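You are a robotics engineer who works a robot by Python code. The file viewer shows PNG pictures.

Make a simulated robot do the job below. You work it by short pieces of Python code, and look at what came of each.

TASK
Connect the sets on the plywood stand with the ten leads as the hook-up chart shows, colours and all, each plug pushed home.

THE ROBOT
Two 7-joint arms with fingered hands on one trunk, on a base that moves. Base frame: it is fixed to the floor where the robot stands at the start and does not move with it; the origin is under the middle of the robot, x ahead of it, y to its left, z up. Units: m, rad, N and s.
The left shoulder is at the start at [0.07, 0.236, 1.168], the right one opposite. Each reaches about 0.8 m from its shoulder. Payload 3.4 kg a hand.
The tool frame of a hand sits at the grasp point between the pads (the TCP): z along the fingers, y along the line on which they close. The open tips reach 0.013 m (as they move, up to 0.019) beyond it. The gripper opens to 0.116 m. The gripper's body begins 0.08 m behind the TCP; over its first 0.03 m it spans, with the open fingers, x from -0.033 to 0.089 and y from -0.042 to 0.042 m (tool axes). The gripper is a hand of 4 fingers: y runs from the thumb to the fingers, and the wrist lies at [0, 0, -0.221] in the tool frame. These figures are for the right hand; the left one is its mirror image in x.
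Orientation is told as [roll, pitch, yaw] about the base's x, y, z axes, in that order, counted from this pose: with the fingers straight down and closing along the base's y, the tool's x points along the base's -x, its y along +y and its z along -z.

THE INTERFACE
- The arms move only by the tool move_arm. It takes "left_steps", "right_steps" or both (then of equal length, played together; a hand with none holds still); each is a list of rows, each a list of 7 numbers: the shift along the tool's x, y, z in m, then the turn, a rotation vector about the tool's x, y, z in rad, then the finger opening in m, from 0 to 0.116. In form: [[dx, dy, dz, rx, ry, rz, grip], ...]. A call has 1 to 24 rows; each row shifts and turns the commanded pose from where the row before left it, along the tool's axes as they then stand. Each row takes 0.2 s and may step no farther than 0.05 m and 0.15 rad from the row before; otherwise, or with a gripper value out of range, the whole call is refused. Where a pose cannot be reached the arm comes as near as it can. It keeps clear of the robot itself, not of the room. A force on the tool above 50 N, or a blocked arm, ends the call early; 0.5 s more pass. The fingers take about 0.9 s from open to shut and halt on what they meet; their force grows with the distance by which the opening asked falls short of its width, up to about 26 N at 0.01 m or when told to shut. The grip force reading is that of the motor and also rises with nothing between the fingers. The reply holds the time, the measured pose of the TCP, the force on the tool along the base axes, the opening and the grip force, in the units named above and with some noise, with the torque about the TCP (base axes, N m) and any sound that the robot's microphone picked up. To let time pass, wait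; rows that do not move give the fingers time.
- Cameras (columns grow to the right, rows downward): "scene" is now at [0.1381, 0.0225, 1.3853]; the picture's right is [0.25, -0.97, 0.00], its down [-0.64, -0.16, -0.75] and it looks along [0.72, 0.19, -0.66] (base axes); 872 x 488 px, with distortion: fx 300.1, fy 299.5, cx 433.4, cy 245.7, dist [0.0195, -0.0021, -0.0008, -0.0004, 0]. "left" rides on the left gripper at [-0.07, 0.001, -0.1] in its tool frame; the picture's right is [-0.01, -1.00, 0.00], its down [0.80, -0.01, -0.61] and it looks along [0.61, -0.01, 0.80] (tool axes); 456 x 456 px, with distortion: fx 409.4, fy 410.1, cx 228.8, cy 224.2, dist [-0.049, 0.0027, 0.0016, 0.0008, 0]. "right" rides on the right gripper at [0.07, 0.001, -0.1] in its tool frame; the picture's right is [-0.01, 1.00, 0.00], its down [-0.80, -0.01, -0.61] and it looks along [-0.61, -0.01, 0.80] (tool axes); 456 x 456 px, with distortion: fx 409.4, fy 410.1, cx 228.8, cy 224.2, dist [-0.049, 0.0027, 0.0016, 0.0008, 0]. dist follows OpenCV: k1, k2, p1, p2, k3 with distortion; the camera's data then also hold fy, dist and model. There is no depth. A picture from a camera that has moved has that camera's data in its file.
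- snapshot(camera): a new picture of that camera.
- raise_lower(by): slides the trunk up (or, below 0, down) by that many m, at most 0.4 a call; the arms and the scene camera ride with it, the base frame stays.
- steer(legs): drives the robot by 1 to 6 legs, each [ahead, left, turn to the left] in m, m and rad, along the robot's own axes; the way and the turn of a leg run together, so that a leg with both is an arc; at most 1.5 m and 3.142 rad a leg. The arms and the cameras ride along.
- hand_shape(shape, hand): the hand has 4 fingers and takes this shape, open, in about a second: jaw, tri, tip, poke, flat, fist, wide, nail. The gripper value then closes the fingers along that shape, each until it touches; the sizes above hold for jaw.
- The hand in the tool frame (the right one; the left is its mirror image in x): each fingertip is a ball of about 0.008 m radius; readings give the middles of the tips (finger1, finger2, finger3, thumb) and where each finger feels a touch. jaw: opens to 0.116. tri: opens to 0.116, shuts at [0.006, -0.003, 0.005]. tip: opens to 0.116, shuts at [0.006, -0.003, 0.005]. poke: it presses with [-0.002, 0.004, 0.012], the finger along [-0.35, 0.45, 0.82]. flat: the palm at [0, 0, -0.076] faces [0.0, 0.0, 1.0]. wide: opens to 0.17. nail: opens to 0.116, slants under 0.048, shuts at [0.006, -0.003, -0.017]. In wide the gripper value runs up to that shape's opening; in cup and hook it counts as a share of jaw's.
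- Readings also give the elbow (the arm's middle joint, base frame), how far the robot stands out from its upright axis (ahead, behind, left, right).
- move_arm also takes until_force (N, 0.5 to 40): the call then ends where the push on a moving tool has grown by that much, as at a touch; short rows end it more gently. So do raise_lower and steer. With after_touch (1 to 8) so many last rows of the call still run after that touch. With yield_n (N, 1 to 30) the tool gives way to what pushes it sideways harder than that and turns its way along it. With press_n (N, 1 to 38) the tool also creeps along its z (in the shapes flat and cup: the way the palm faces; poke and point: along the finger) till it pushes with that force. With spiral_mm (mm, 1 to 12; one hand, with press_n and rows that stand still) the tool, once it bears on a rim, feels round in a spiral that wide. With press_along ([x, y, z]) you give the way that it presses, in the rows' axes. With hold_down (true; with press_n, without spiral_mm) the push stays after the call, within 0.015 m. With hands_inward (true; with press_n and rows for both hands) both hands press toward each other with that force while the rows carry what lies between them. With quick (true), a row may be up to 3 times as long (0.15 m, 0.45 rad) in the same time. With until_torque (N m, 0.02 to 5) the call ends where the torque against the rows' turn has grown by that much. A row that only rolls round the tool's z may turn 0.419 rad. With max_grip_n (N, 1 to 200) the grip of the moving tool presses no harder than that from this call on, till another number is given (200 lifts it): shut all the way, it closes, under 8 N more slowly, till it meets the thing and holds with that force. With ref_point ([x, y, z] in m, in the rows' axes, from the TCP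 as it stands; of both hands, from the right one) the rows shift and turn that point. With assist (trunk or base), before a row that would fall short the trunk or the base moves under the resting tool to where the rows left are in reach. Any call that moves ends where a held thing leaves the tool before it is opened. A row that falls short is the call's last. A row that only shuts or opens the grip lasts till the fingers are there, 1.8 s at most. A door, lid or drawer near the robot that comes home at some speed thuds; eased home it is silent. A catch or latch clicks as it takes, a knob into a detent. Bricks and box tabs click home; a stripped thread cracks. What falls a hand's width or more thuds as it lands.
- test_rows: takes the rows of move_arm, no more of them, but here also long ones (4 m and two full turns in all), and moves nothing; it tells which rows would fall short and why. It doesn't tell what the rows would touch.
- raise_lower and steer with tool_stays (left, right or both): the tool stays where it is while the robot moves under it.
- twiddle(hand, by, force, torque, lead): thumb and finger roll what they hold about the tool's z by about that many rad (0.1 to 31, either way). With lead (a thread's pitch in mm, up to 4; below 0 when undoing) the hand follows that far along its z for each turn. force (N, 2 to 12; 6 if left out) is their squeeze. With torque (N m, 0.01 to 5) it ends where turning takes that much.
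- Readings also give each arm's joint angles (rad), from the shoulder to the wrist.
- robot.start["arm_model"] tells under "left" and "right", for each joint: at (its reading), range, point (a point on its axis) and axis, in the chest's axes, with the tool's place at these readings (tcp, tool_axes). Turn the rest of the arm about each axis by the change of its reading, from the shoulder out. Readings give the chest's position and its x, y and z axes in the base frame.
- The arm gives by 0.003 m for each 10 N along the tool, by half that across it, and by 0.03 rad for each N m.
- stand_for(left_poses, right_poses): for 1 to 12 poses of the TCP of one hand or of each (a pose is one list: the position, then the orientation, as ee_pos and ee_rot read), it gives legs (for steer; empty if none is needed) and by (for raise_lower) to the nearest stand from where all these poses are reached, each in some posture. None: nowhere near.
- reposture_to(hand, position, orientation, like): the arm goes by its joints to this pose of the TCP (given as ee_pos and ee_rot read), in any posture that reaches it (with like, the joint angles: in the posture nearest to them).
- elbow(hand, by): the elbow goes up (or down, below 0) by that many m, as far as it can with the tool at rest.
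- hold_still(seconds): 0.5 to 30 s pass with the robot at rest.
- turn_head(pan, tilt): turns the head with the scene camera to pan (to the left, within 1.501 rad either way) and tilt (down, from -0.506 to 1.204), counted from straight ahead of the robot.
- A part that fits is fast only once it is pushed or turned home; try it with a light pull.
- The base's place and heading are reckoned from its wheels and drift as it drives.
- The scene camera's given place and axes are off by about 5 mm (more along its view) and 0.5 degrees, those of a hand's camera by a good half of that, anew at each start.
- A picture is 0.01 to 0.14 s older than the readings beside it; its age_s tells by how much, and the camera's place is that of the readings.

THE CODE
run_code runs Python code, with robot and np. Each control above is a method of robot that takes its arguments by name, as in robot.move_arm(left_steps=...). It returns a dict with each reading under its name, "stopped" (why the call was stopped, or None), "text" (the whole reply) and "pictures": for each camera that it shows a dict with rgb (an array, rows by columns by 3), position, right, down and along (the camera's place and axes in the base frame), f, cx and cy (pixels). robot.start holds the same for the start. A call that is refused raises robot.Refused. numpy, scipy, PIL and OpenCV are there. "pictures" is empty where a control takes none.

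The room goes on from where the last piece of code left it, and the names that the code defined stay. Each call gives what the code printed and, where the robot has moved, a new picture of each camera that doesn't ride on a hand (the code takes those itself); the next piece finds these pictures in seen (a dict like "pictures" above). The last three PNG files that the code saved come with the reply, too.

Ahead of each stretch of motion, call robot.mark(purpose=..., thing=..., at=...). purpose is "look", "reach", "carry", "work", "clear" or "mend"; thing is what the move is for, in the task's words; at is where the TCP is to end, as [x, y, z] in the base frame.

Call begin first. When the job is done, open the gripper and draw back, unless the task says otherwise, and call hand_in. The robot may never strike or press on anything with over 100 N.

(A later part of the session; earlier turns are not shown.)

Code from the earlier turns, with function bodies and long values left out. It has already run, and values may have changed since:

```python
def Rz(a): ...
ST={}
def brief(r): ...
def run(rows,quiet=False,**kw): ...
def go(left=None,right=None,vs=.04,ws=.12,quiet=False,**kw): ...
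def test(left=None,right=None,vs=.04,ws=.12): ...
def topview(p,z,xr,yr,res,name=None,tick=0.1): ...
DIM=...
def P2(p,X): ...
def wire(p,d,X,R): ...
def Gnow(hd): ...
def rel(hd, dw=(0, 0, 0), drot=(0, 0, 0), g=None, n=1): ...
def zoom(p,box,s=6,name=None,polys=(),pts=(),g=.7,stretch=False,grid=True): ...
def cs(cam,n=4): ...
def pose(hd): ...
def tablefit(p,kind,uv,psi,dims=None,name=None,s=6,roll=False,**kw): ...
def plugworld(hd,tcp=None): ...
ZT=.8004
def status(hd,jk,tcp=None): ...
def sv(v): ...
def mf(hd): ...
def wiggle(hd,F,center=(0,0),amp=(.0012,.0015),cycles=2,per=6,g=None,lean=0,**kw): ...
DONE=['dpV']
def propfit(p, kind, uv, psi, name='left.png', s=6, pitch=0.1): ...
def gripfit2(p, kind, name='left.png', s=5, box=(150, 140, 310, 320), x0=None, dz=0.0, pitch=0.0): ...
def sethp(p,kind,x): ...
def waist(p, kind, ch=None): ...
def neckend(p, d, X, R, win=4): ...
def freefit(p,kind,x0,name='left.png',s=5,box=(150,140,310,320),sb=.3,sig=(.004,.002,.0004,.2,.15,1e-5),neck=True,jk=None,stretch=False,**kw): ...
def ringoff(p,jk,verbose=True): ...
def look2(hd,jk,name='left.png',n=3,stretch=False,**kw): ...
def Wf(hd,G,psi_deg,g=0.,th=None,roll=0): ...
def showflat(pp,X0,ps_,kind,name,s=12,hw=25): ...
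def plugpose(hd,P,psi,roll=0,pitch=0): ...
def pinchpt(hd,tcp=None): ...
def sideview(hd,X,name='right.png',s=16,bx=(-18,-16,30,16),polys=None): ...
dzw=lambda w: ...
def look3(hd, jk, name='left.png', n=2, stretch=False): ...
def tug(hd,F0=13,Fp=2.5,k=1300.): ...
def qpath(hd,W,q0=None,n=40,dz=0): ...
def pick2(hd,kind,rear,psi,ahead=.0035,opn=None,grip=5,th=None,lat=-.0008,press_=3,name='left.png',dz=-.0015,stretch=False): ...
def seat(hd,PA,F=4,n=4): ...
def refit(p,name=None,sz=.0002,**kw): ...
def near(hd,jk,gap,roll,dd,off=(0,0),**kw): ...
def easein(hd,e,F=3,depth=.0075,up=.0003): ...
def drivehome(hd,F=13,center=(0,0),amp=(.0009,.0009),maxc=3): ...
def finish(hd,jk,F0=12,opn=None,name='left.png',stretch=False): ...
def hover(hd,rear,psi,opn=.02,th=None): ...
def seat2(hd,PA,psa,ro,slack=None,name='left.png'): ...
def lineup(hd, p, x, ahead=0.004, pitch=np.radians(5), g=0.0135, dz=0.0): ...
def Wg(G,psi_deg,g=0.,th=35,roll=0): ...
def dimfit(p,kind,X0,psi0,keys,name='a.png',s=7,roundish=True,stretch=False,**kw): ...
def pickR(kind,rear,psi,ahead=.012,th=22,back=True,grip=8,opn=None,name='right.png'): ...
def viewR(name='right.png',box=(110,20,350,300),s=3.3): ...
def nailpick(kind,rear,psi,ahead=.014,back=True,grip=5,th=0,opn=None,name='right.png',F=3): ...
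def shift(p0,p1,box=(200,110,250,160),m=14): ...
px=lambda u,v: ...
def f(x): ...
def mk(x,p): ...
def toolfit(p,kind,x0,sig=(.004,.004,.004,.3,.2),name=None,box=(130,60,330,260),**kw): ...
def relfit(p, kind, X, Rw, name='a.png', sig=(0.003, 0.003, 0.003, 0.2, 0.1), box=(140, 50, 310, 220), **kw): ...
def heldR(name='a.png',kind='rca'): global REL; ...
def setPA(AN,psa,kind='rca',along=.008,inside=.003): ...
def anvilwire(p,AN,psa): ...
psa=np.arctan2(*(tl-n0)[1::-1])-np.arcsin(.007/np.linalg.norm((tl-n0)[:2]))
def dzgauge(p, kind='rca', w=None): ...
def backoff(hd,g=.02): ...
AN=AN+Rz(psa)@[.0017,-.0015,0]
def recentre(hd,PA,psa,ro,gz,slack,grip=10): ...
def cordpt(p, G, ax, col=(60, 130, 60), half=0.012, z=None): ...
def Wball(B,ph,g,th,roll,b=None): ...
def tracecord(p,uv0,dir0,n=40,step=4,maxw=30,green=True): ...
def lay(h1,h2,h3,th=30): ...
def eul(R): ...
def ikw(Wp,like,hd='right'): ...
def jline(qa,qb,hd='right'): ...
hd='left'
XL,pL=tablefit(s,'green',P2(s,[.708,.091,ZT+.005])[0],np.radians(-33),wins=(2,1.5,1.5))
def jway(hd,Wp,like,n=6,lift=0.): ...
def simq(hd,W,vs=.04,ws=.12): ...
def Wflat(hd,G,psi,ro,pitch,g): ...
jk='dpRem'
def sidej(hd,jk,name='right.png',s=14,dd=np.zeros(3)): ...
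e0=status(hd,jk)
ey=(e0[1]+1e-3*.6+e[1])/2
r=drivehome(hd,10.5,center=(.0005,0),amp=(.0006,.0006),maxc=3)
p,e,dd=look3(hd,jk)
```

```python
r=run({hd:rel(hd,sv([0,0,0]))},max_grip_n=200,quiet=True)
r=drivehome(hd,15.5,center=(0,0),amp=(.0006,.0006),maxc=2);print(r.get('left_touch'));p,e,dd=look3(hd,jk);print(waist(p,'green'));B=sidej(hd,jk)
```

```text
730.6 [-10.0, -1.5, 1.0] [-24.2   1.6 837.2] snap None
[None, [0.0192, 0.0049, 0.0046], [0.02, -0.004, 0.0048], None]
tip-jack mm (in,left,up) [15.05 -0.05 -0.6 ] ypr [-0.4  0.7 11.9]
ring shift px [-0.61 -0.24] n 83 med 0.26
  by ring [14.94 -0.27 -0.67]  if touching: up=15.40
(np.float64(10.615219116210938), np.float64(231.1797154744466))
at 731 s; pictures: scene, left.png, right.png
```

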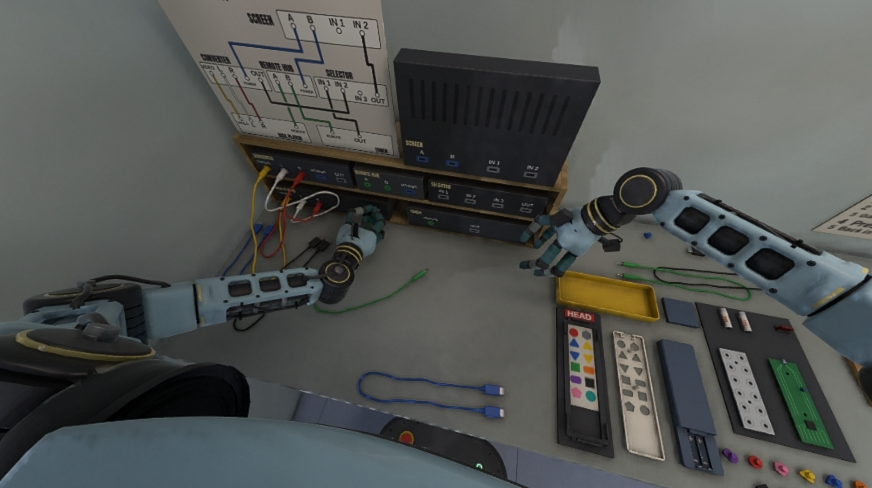

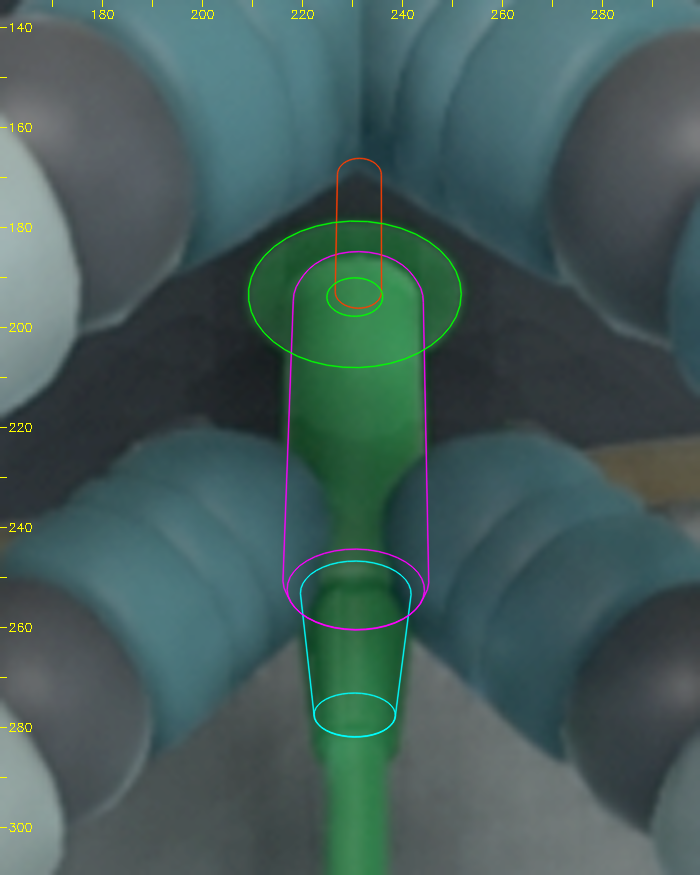

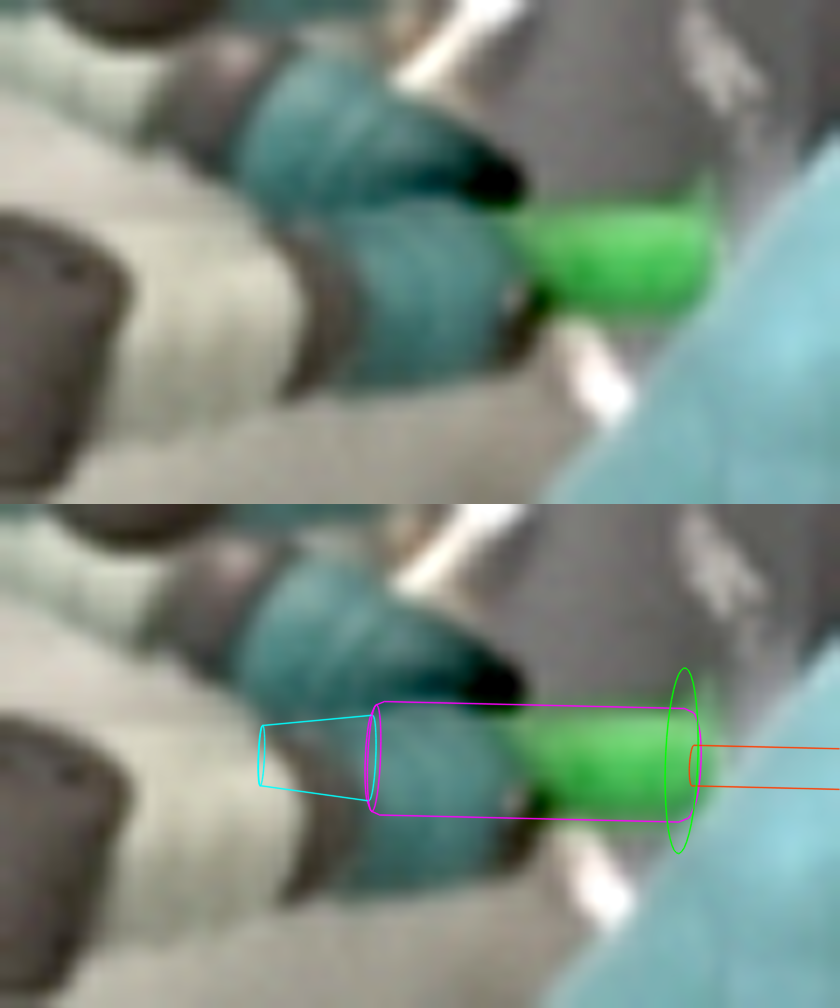

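```python
import inspect
import time
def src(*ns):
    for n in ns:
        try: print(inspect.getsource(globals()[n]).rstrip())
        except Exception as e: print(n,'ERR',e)
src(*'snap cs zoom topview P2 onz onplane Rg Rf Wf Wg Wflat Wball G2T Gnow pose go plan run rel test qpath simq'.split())
```

```text
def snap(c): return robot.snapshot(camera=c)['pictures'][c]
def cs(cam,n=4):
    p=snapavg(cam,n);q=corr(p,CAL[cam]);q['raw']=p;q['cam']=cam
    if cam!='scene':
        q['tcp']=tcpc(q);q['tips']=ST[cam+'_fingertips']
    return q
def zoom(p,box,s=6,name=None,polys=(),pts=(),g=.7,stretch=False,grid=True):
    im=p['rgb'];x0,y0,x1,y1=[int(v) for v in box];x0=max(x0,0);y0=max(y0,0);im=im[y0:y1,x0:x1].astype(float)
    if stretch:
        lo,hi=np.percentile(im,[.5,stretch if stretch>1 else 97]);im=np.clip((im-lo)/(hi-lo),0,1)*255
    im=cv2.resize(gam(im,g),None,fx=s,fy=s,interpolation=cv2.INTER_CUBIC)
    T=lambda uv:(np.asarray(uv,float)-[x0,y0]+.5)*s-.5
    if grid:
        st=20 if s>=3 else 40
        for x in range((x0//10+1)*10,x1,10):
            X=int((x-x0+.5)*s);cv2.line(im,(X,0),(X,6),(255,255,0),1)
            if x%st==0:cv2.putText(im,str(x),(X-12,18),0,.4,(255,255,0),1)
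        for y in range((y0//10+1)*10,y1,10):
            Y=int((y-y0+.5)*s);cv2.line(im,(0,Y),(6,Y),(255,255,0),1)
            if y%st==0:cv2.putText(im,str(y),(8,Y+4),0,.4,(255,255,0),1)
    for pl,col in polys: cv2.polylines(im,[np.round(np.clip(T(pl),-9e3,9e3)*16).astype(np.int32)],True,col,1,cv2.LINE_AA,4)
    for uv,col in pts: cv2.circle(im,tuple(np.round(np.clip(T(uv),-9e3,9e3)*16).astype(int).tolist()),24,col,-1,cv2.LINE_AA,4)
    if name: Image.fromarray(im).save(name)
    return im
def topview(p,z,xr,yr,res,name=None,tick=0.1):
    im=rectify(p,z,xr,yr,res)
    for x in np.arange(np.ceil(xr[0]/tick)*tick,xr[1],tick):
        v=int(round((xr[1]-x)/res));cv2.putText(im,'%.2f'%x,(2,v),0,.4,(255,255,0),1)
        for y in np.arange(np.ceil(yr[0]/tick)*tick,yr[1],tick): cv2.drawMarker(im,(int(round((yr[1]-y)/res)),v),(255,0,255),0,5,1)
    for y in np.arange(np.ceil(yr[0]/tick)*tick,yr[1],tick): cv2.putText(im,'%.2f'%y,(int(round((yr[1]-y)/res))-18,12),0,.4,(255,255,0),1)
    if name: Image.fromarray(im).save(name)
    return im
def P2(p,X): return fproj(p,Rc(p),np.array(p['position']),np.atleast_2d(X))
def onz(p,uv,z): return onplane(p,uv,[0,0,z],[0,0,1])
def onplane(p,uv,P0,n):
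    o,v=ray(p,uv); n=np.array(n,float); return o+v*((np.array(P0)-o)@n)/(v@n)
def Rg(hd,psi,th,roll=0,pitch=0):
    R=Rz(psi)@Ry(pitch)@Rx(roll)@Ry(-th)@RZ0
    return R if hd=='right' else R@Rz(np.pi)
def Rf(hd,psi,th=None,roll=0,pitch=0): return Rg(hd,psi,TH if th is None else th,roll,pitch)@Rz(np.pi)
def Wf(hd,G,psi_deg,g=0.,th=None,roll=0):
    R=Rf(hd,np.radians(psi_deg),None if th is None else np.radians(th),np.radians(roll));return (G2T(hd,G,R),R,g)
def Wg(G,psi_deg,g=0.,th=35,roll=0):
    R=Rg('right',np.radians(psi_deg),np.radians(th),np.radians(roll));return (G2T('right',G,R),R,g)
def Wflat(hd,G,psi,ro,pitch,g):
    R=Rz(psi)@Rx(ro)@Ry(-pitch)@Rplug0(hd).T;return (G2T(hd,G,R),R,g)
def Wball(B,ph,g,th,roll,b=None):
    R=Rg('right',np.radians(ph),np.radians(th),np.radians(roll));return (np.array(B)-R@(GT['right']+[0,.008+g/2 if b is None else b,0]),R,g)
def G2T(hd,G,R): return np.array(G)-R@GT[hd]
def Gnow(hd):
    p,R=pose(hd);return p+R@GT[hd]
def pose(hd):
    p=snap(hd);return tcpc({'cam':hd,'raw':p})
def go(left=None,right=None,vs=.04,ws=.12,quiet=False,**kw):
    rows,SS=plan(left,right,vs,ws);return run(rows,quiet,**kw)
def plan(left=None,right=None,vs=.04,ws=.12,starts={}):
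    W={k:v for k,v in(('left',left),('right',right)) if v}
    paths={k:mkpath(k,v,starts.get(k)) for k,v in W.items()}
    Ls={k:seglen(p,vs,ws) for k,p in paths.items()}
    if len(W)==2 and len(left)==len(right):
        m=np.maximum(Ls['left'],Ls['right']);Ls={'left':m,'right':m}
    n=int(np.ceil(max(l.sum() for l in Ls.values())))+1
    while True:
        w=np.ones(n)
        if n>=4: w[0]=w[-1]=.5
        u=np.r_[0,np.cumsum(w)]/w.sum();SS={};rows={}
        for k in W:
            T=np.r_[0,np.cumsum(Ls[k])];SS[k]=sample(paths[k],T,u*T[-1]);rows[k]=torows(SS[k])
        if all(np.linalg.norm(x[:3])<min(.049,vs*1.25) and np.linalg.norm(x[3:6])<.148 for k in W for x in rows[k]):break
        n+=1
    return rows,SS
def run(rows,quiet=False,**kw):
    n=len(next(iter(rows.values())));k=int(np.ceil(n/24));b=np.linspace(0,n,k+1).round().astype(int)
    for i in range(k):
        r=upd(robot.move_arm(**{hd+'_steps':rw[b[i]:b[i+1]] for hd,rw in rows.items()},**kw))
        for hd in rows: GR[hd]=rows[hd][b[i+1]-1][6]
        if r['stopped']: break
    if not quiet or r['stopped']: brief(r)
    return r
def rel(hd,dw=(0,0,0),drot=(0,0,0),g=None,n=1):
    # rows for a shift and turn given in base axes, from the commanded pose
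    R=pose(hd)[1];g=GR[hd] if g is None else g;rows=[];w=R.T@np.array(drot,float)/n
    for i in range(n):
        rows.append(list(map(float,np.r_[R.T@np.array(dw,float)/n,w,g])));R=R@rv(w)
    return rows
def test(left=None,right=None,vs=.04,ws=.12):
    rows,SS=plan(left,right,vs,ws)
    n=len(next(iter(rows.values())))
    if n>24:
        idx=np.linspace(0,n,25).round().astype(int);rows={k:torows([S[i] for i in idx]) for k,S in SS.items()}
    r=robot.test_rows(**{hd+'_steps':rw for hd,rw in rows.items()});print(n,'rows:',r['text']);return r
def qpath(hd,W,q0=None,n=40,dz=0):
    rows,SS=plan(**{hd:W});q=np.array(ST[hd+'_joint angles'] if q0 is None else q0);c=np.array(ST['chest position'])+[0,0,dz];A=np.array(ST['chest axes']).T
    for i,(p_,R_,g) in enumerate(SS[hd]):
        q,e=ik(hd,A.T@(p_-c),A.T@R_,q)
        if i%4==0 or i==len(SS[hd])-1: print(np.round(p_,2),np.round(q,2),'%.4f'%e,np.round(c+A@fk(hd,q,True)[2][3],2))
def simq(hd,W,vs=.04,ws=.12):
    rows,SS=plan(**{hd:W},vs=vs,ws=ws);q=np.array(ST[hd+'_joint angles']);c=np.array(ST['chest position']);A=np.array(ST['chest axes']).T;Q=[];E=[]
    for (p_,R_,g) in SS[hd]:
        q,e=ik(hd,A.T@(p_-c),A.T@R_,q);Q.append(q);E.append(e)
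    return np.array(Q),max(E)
at 731 s; pictures: none, as the robot has not moved
```

```python
p=finish(hd,jk,10); brief(ST)
```

```text
pull (in,left,up) N [ 0.8 -0.6  2.3] None
pull (in,left,up) N [4.5 0.1 2.1] None
None 734.5
edges 132 med 0.29 outl 0.02 bias 0.40; ring [-1.3779 -1.1847] DEPTH 14.12 of 14.0 yaw -0.4 pitch -2.1
  G from rear face (ahead,left,up) mm [ 1.6  -0.83  2.27]  G from socket axis [-26.35  -0.47   1.29]
t=734.5 stopped=None
 l p=[0.8128, 0.2439, 0.8553] e=[0.761, -1.268, -0.66] F=[-0.1, 0.5, 1.1] gap=0.0182 gf=0.0 elb=[0.3976, 0.3829, 1.0662] q=[0.26, 1.02, -1.05, 1.78, -0.9, -0.88, -2.9]
 r p=[0.7732, -0.1412, 0.916] e=[0.002, -0.526, 1.711] F=[1.0, 0.8, -0.4] gap=0.0500 gf=0.1 elb=[0.5644, -0.4553, 1.1516] q=[1.26, 0.67, -1.48, 1.51, 1.77, -1.13, -2.56]
  >> left_mean force: [0.54, -0.03, 0.5] | right_mean force: [-0.08, -0.01, -0.09] | left joints allow a turn about the tool's z of: [0.175, -6.283]
at 735 s; pictures: scene, left.png
```

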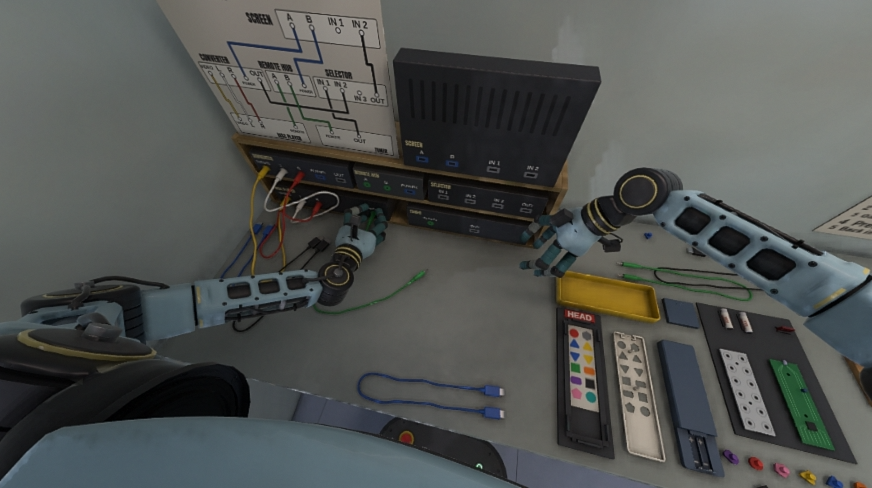

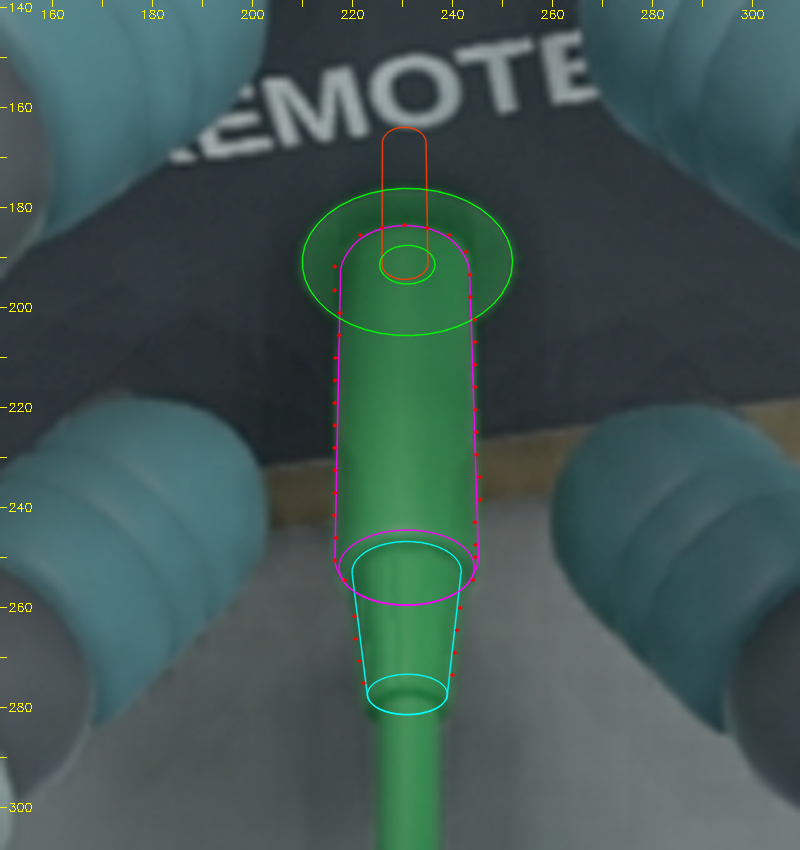

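```python
DONE.append('dpRem')
import linecache
ks=[k for k in linecache.cache if not k.startswith('/')];print(len(ks),ks[-5:])
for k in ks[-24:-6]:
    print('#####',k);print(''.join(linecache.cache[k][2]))
S=cs('scene',8);topview(S,ZT+.004,(.42,.86),(-.2,.56),.0007,'a.png',tick=.05)
print(XL,np.degrees(pL))
```

```text
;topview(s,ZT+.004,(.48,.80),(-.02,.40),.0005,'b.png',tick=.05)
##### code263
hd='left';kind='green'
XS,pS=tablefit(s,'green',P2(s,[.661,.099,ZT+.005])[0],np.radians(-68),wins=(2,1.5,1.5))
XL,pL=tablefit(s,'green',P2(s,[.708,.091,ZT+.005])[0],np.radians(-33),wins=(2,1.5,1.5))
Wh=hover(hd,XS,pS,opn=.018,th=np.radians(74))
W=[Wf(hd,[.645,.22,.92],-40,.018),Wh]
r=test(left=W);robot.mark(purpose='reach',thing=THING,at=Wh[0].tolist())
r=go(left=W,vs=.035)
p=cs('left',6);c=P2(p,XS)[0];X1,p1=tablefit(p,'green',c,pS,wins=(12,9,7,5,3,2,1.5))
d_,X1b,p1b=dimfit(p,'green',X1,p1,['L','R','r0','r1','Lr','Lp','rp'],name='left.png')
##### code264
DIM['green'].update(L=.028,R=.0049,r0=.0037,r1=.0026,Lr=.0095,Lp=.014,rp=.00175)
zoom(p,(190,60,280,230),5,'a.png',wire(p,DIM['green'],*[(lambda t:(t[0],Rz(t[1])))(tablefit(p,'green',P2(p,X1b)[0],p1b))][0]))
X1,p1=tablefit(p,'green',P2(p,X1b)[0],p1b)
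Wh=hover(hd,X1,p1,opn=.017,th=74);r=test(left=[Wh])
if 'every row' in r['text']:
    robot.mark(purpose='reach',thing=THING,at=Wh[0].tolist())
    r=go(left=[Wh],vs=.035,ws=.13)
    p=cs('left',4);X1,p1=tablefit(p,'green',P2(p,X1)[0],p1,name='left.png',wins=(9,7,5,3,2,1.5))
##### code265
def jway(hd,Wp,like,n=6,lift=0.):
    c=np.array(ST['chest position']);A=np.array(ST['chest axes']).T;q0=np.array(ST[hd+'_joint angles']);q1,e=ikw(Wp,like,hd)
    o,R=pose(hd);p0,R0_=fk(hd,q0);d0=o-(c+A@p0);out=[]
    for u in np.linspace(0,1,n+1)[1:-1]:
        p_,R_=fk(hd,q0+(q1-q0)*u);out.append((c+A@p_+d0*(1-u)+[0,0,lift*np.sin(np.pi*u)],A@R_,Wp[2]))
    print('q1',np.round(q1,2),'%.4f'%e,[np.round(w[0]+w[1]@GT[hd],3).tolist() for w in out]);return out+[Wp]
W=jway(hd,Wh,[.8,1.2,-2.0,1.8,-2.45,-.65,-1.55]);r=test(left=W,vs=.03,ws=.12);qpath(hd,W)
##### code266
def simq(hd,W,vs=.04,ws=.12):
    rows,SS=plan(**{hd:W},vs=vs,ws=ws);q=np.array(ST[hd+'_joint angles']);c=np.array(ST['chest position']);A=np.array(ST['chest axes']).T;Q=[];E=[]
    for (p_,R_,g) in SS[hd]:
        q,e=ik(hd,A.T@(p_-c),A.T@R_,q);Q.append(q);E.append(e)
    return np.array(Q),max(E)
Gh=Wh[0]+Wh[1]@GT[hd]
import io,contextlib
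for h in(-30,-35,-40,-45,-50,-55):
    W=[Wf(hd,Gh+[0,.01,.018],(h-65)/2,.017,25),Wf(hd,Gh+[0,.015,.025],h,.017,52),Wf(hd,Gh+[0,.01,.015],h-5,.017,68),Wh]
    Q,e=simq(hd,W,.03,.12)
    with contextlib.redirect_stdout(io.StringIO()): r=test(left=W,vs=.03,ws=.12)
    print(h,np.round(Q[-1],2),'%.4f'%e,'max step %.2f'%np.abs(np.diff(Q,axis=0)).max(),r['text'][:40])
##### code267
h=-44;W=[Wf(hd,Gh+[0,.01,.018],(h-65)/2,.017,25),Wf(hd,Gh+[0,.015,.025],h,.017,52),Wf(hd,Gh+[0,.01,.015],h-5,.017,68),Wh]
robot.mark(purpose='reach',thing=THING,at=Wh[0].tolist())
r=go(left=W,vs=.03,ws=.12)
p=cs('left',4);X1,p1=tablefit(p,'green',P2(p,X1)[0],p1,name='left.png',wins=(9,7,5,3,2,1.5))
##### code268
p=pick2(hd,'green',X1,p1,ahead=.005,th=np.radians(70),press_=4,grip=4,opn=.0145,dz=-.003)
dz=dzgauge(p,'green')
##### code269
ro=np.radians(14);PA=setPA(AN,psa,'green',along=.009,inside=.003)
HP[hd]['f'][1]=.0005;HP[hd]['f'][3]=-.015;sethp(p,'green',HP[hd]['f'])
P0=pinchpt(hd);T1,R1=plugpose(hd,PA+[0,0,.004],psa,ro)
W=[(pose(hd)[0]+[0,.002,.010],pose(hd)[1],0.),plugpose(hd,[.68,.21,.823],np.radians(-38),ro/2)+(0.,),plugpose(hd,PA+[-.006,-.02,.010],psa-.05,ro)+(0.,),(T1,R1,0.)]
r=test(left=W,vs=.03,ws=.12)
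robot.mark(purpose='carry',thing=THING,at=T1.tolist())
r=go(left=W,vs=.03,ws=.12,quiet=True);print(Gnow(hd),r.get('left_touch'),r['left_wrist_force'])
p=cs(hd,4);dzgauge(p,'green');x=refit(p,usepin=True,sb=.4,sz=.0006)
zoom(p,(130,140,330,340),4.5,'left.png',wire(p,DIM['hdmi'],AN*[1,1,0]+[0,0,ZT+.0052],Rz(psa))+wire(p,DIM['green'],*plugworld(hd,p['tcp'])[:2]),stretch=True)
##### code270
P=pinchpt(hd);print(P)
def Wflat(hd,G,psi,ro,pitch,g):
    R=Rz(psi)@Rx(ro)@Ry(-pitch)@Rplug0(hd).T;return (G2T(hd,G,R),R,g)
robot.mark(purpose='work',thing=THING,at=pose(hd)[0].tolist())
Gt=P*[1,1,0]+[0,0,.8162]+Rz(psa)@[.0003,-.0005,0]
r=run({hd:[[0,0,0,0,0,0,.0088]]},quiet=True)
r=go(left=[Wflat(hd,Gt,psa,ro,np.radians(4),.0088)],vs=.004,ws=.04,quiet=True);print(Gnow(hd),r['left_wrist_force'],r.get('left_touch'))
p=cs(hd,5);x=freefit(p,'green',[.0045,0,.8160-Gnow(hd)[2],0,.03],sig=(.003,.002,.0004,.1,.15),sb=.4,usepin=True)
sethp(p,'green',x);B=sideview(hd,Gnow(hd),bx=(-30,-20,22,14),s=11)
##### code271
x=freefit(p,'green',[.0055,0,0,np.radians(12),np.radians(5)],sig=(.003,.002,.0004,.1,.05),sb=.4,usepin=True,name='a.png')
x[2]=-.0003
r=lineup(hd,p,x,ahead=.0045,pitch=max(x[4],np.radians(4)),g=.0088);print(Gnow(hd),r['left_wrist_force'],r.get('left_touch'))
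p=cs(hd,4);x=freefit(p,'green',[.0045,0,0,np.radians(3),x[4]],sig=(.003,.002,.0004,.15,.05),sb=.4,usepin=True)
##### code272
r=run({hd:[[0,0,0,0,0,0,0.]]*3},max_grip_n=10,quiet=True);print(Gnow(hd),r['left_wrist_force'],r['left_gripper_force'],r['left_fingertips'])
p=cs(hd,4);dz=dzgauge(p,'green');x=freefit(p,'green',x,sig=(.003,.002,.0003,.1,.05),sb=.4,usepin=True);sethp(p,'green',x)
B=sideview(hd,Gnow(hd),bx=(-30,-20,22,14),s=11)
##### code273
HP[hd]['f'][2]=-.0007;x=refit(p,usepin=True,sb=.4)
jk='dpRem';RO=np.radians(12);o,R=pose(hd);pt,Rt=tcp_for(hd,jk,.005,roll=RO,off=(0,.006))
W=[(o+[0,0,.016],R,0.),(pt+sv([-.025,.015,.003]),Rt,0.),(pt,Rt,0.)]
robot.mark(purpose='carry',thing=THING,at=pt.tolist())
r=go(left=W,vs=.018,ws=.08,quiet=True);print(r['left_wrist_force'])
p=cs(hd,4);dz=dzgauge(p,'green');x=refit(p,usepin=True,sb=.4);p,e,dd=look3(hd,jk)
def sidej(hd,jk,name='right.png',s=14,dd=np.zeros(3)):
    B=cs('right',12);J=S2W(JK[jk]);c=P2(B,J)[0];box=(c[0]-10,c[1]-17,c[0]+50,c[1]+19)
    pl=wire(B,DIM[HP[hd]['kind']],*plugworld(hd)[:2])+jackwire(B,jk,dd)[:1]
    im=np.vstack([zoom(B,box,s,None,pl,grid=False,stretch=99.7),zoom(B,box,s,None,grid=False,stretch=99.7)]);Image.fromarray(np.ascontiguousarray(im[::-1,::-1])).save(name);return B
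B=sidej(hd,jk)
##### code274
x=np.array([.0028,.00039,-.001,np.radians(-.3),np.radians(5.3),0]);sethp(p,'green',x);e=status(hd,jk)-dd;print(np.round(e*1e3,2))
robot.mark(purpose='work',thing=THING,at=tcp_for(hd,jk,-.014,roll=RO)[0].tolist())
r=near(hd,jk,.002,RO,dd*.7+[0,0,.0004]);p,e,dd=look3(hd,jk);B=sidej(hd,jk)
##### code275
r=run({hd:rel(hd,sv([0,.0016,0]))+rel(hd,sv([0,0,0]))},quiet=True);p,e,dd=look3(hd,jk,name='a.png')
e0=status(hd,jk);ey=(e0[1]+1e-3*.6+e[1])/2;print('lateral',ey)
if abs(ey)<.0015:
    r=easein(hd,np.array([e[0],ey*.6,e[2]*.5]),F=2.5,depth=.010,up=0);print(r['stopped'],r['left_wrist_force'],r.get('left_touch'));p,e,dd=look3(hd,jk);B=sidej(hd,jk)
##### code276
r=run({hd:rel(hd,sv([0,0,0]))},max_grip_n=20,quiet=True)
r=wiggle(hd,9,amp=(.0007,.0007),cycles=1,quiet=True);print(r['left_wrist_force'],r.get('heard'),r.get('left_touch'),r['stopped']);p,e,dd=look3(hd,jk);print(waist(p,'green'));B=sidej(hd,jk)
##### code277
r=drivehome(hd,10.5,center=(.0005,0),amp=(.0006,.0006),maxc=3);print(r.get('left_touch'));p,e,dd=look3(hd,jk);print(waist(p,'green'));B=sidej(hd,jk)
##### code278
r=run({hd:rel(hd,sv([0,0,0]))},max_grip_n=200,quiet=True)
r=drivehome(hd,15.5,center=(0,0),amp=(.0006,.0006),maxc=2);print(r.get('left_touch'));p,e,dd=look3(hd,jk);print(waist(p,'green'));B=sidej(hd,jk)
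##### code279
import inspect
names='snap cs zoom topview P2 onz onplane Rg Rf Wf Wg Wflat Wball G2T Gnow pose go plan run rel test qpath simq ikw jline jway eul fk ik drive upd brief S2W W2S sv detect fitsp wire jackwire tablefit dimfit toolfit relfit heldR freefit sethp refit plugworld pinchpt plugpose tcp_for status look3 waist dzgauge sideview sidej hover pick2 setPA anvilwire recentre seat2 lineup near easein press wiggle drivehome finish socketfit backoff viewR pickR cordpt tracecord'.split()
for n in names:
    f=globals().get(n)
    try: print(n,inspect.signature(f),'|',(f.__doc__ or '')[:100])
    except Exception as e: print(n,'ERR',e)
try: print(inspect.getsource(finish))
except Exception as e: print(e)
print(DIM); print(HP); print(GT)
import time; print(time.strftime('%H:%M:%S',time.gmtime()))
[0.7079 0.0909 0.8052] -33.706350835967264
at 735 s; pictures: a.png
```

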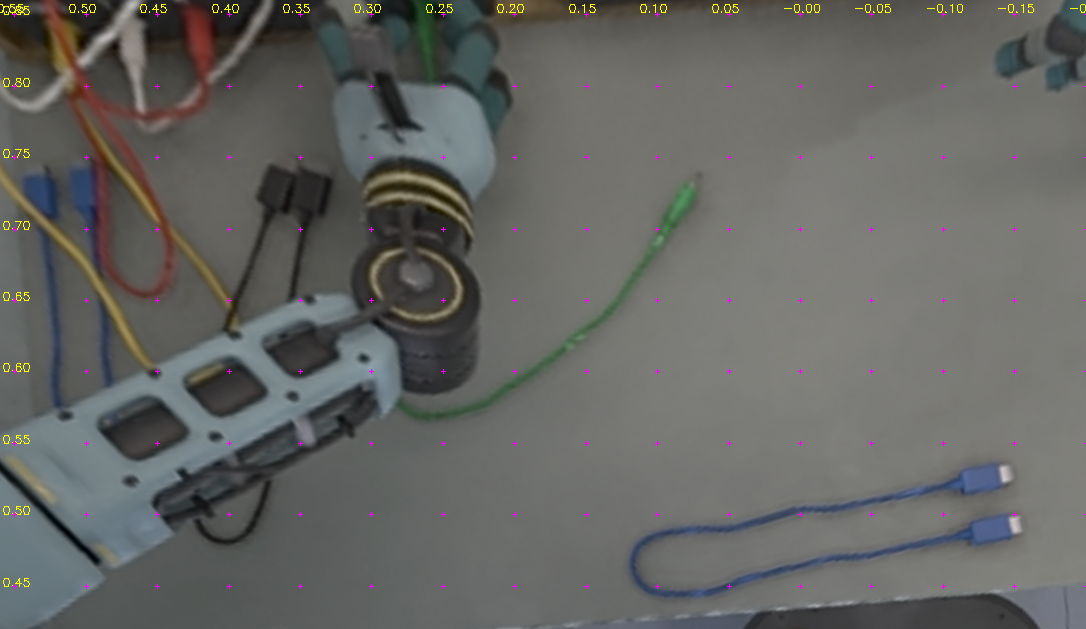

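```python
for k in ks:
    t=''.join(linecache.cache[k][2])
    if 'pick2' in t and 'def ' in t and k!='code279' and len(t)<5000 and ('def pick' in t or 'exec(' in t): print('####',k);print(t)
XL,pL=tablefit(S,'green',P2(S,[.706,.092,ZT+.005])[0],np.radians(-32),wins=(2,1.5,1.5))
Wh=hover(hd,XL,pL,opn=.017,th=72)
W=backoff(hd)+[Wh]
Q,e=simq(hd,W,.03,.12);print(np.round(Q[::3],2),e);r=test(left=W,vs=.03)
```

```text
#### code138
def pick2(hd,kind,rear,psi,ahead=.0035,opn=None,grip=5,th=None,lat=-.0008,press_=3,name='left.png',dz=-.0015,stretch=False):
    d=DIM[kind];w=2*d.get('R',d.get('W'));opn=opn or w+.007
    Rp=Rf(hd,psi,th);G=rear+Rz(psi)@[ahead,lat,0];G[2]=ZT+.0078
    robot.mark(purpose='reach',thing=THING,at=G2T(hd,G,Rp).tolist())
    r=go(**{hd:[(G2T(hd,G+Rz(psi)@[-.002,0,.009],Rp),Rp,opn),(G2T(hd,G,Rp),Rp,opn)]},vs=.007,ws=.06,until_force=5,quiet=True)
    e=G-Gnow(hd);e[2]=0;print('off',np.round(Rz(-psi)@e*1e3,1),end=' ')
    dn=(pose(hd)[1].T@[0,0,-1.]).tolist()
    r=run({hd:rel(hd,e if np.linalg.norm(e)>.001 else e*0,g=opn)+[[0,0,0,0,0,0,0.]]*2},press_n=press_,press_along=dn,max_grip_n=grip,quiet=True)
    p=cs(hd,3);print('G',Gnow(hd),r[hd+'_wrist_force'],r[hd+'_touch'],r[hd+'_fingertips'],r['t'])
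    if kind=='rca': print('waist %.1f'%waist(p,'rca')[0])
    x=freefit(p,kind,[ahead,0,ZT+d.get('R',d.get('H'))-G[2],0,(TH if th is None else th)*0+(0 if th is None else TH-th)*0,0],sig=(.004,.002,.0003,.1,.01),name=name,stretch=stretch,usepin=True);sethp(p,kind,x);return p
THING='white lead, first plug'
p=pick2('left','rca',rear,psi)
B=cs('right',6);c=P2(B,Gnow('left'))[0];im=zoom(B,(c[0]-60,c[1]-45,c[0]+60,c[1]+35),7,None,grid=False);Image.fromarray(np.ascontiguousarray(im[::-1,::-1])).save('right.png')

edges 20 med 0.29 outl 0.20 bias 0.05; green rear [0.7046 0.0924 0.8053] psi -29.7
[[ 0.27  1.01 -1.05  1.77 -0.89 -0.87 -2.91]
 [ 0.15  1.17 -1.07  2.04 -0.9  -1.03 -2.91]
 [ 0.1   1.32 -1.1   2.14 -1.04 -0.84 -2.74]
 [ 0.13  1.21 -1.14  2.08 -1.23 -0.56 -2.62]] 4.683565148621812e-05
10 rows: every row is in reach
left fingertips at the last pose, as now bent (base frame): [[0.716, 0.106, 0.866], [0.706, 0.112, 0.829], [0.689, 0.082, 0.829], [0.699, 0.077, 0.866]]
at 735 s; pictures: scene
```

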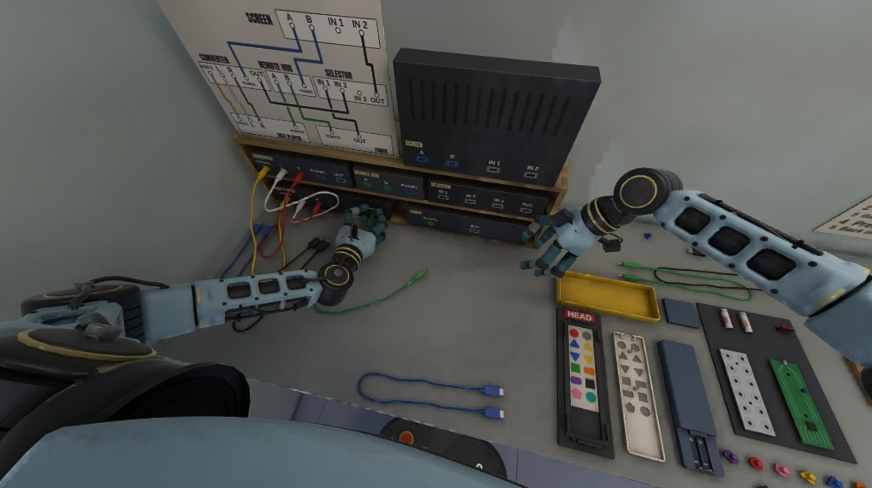

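```python
THING='green lead, second plug'
robot.mark(purpose='reach',thing=THING,at=Wh[0].tolist())
o,R=pose(hd)
W=[(o+sv([-.025,0,.004]),R,.02),(o+sv([-.065,-.01,.028]),R,.02),Wh]
r=go(left=W,vs=.03,ws=.12)
p=cs('left',4);X1,p1=tablefit(p,'green',P2(p,XL)[0],pL,name='left.png',wins=(12,9,7,5,3,2,1.5))
```

```text
t=736.9 stopped=None
 l p=[0.6988, 0.0958, 0.8491] e=[-0.015, -1.258, -0.492] F=[0.2, -0.8, -0.1] gap=0.0179 gf=0.0 elb=[0.3724, 0.4041, 1.0906] q=[0.14, 1.16, -1.14, 2.05, -1.27, -0.52, -2.61]
 r p=[0.7731, -0.1413, 0.9161] e=[0.0, -0.526, 1.711] F=[0.1, -0.6, -0.5] gap=0.0500 gf=0.1 elb=[0.5644, -0.4553, 1.1516] q=[1.26, 0.67, -1.48, 1.5, 1.77, -1.13, -2.57]
  >> left joints allow a turn about the tool's z of: [0.349, -6.283]
edges 117 med 0.37 outl 0.08 bias -0.27; green rear [0.7046 0.09   0.8053] psi -32.6
at 737 s; pictures: scene, left.png
```

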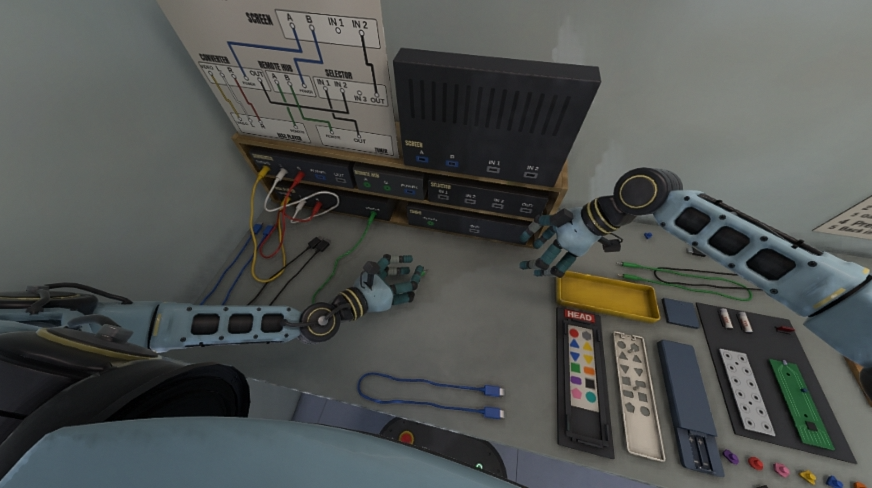

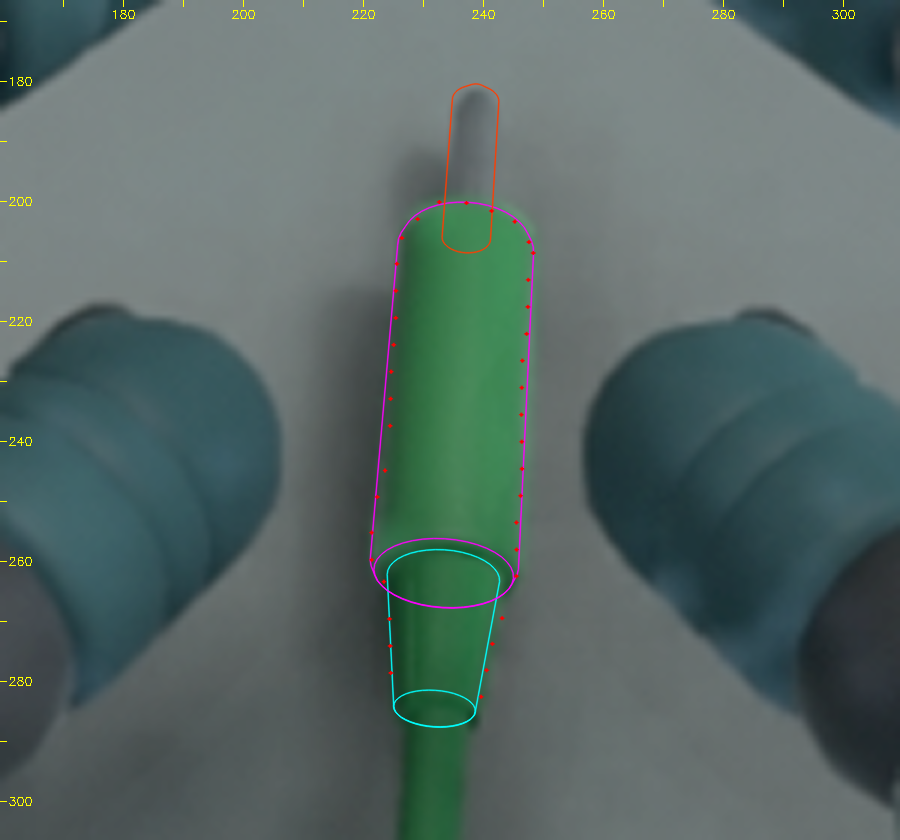

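```python
p=pick2(hd,'green',X1,p1,ahead=.005,th=np.radians(70),press_=4,grip=4,opn=.0145,dz=-.003)
dz=dzgauge(p,'green')
S=cs('scene',6);print(tablefit(S,'hdmi',P2(S,AN*[1,1,0]+[0,0,ZT+.005])[0],psa,wins=(2,1.5,1.5)),AN,psa)
```

```text
off [ 2.4 -1.2  0. ] G [0.7087 0.0872 0.8072] [0.1, 0.0, 2.2] [None, [0.0193, 0.0043, 0.0056], [0.0218, -0.0058, 0.008], None] [[-0.0192, 0.008, 0.0038], [0.0185, 0.0109, 0.0047], [0.0194, -0.0102, 0.0056], [-0.0187, -0.0041, 0.004]] 740.3
neck None 0.000; edges 104 med 0.48 outl 0.11 bias -0.32; left green ahead,left,dz mm [ 3.72 -0.11 -2.91] ypr [ 1.6  0.1 -0. ]
waist 18.0 half-gap 10.55 -> dz -1.3 touch [None, [0.0193, 0.0043, 0.0056], [0.0218, -0.0058, 0.008], None]
edges 24 med 0.22 outl 0.00 bias 0.16; hdmi rear [0.7105 0.3462 0.8056] psi -11.7
(array([0.7105, 0.3462, 0.8056]), np.float64(-0.2050391102113604)) [0.7113 0.3442 0.8092] -0.2762935976179821
at 740 s; pictures: scene, left.png
```

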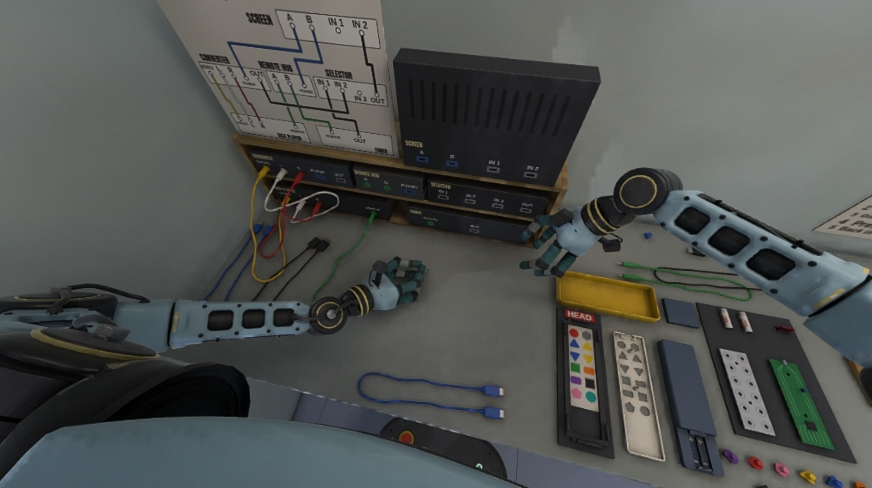

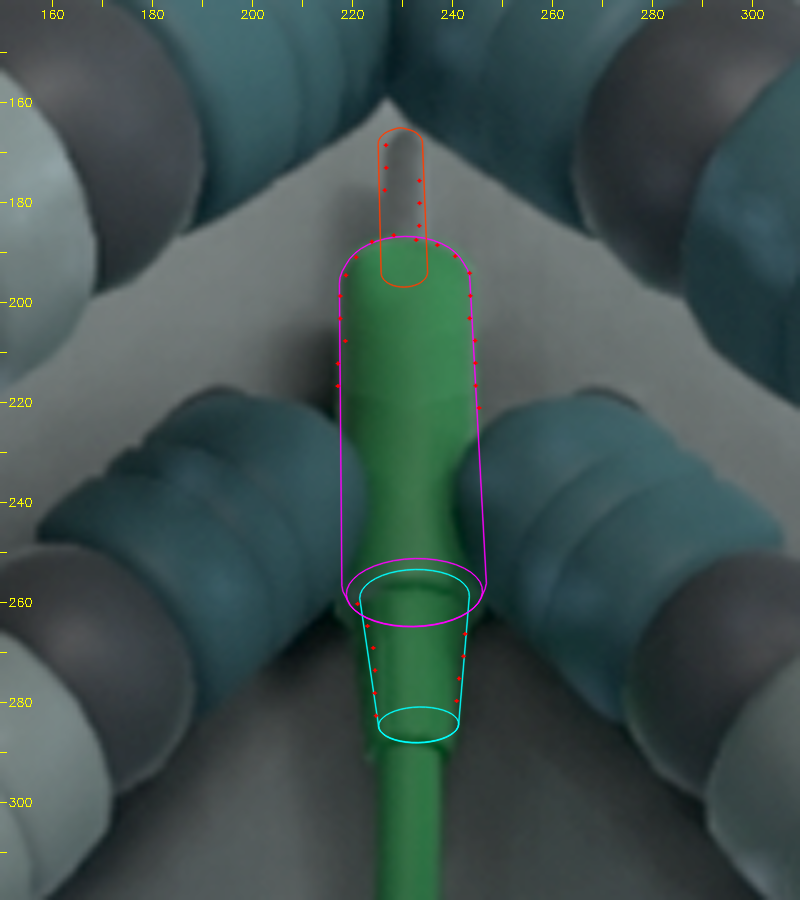

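```python
ro=np.radians(14);PA=setPA(AN,psa,'green',along=.009,inside=.003)
T1,R1=plugpose(hd,PA+[0,0,.004],psa,ro)
W=[(pose(hd)[0]+[0,.002,.012],pose(hd)[1],0.),plugpose(hd,[.695,.21,.832],np.radians(-25),ro/2)+(0.,),plugpose(hd,PA+[-.006,-.03,.016],psa-.03,ro)+(0.,),(T1,R1,0.)]
r=test(left=W,vs=.03,ws=.12)
robot.mark(purpose='carry',thing=THING,at=T1.tolist())
r=go(left=W,vs=.03,ws=.12,quiet=True);print(Gnow(hd),r.get('left_touch'),r['left_wrist_force'])
p=cs(hd,4);dzgauge(p,'green');x=refit(p,usepin=True,sb=.4,sz=.0006)
im=zoom(p,(130,140,330,340),4.5,'left.png',wire(p,DIM['hdmi'],AN*[1,1,0]+[0,0,ZT+.0052],Rz(psa))+wire(p,DIM['green'],*plugworld(hd,p['tcp'])[:2]),stretch=True)
print(np.round((PA-pinchpt(hd))*1e3,1))
```

```text
10 rows: every row is in reach
left fingertips at the last pose, as now bent (base frame): [[0.728, 0.332, 0.858], [0.721, 0.346, 0.823], [0.715, 0.327, 0.818], [0.725, 0.321, 0.855]]
[0.7166 0.3335 0.8233] [None, [0.0203, 0.0056, 0.0062], [0.0199, -0.005, 0.0046], None] [0.5, -0.5, 0.6]
waist 16.8 half-gap 10.55 -> dz -2.1 touch [None, [0.0203, 0.0056, 0.0062], [0.0199, -0.005, 0.0046], None]
neck -2.125 -0.171; edges 94 med 0.23 outl 0.04 bias -0.48; left green ahead,left,dz mm [ 5.25  0.31 -2.91] ypr [ 2.2 -3.9 -0. ]
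[ 1.2  0.8 -4.9]
at 743 s; pictures: scene, left.png
```

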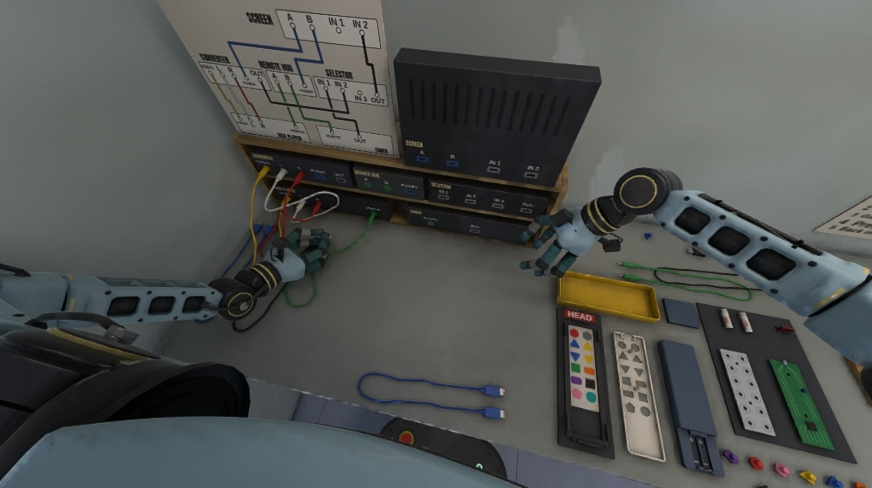

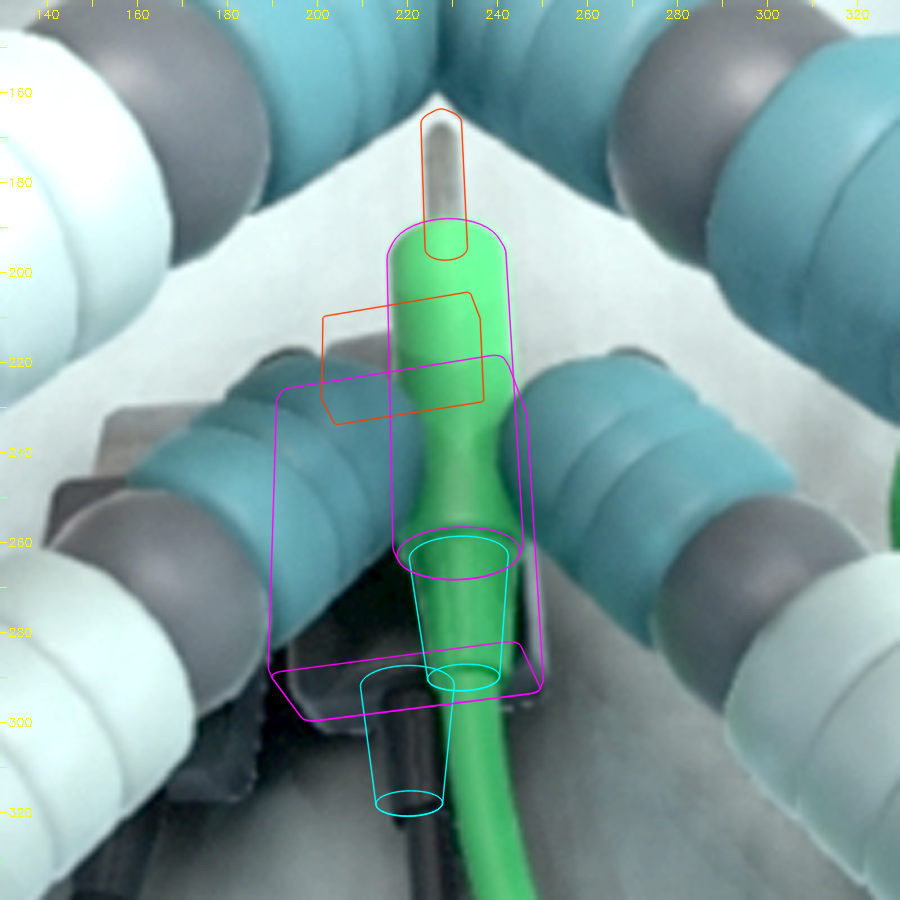

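```python
P=pinchpt(hd);robot.mark(purpose='work',thing=THING,at=(pose(hd)[0]-[0,0,.007]).tolist())
Gt=P*[1,1,0]+[0,0,.8162]+Rz(psa)@[-.0005,.0003,0]
r=run({hd:rel(hd,(0,0,-.0035),n=2)+[[0,0,0,0,0,0,.0088]]},quiet=True);print(Gnow(hd),r['left_wrist_force'])
r=go(left=[Wflat(hd,Gt,psa,ro,np.radians(4),.0088)],vs=.004,ws=.04,quiet=True);print(Gnow(hd),r['left_wrist_force'],r.get('left_touch'))
p=cs(hd,5);x=freefit(p,'green',[.0045,0,.8160-Gnow(hd)[2],0.05,.06],sig=(.003,.002,.0004,.15,.05),sb=.4,usepin=True)
sethp(p,'green',x);B=sideview(hd,Gnow(hd),bx=(-30,-20,22,14),s=11)
```

```text
[0.7178 0.3347 0.8193] [0.0, -0.1, 0.2]
[0.7171 0.334  0.8149] [0.5, 1.7, 1.1] [None, [0.0186, 0.0068, 0.0083], [0.0191, -0.0061, 0.0045], None]
neck 3.5 -0.269; edges 49 med 0.25 outl 0.10 bias 0.11; left green ahead,left,dz mm [3.25 0.99 1.11] ypr [ 2.1  3.3 -0. ]
at 746 s; pictures: scene, left.png, right.png
```

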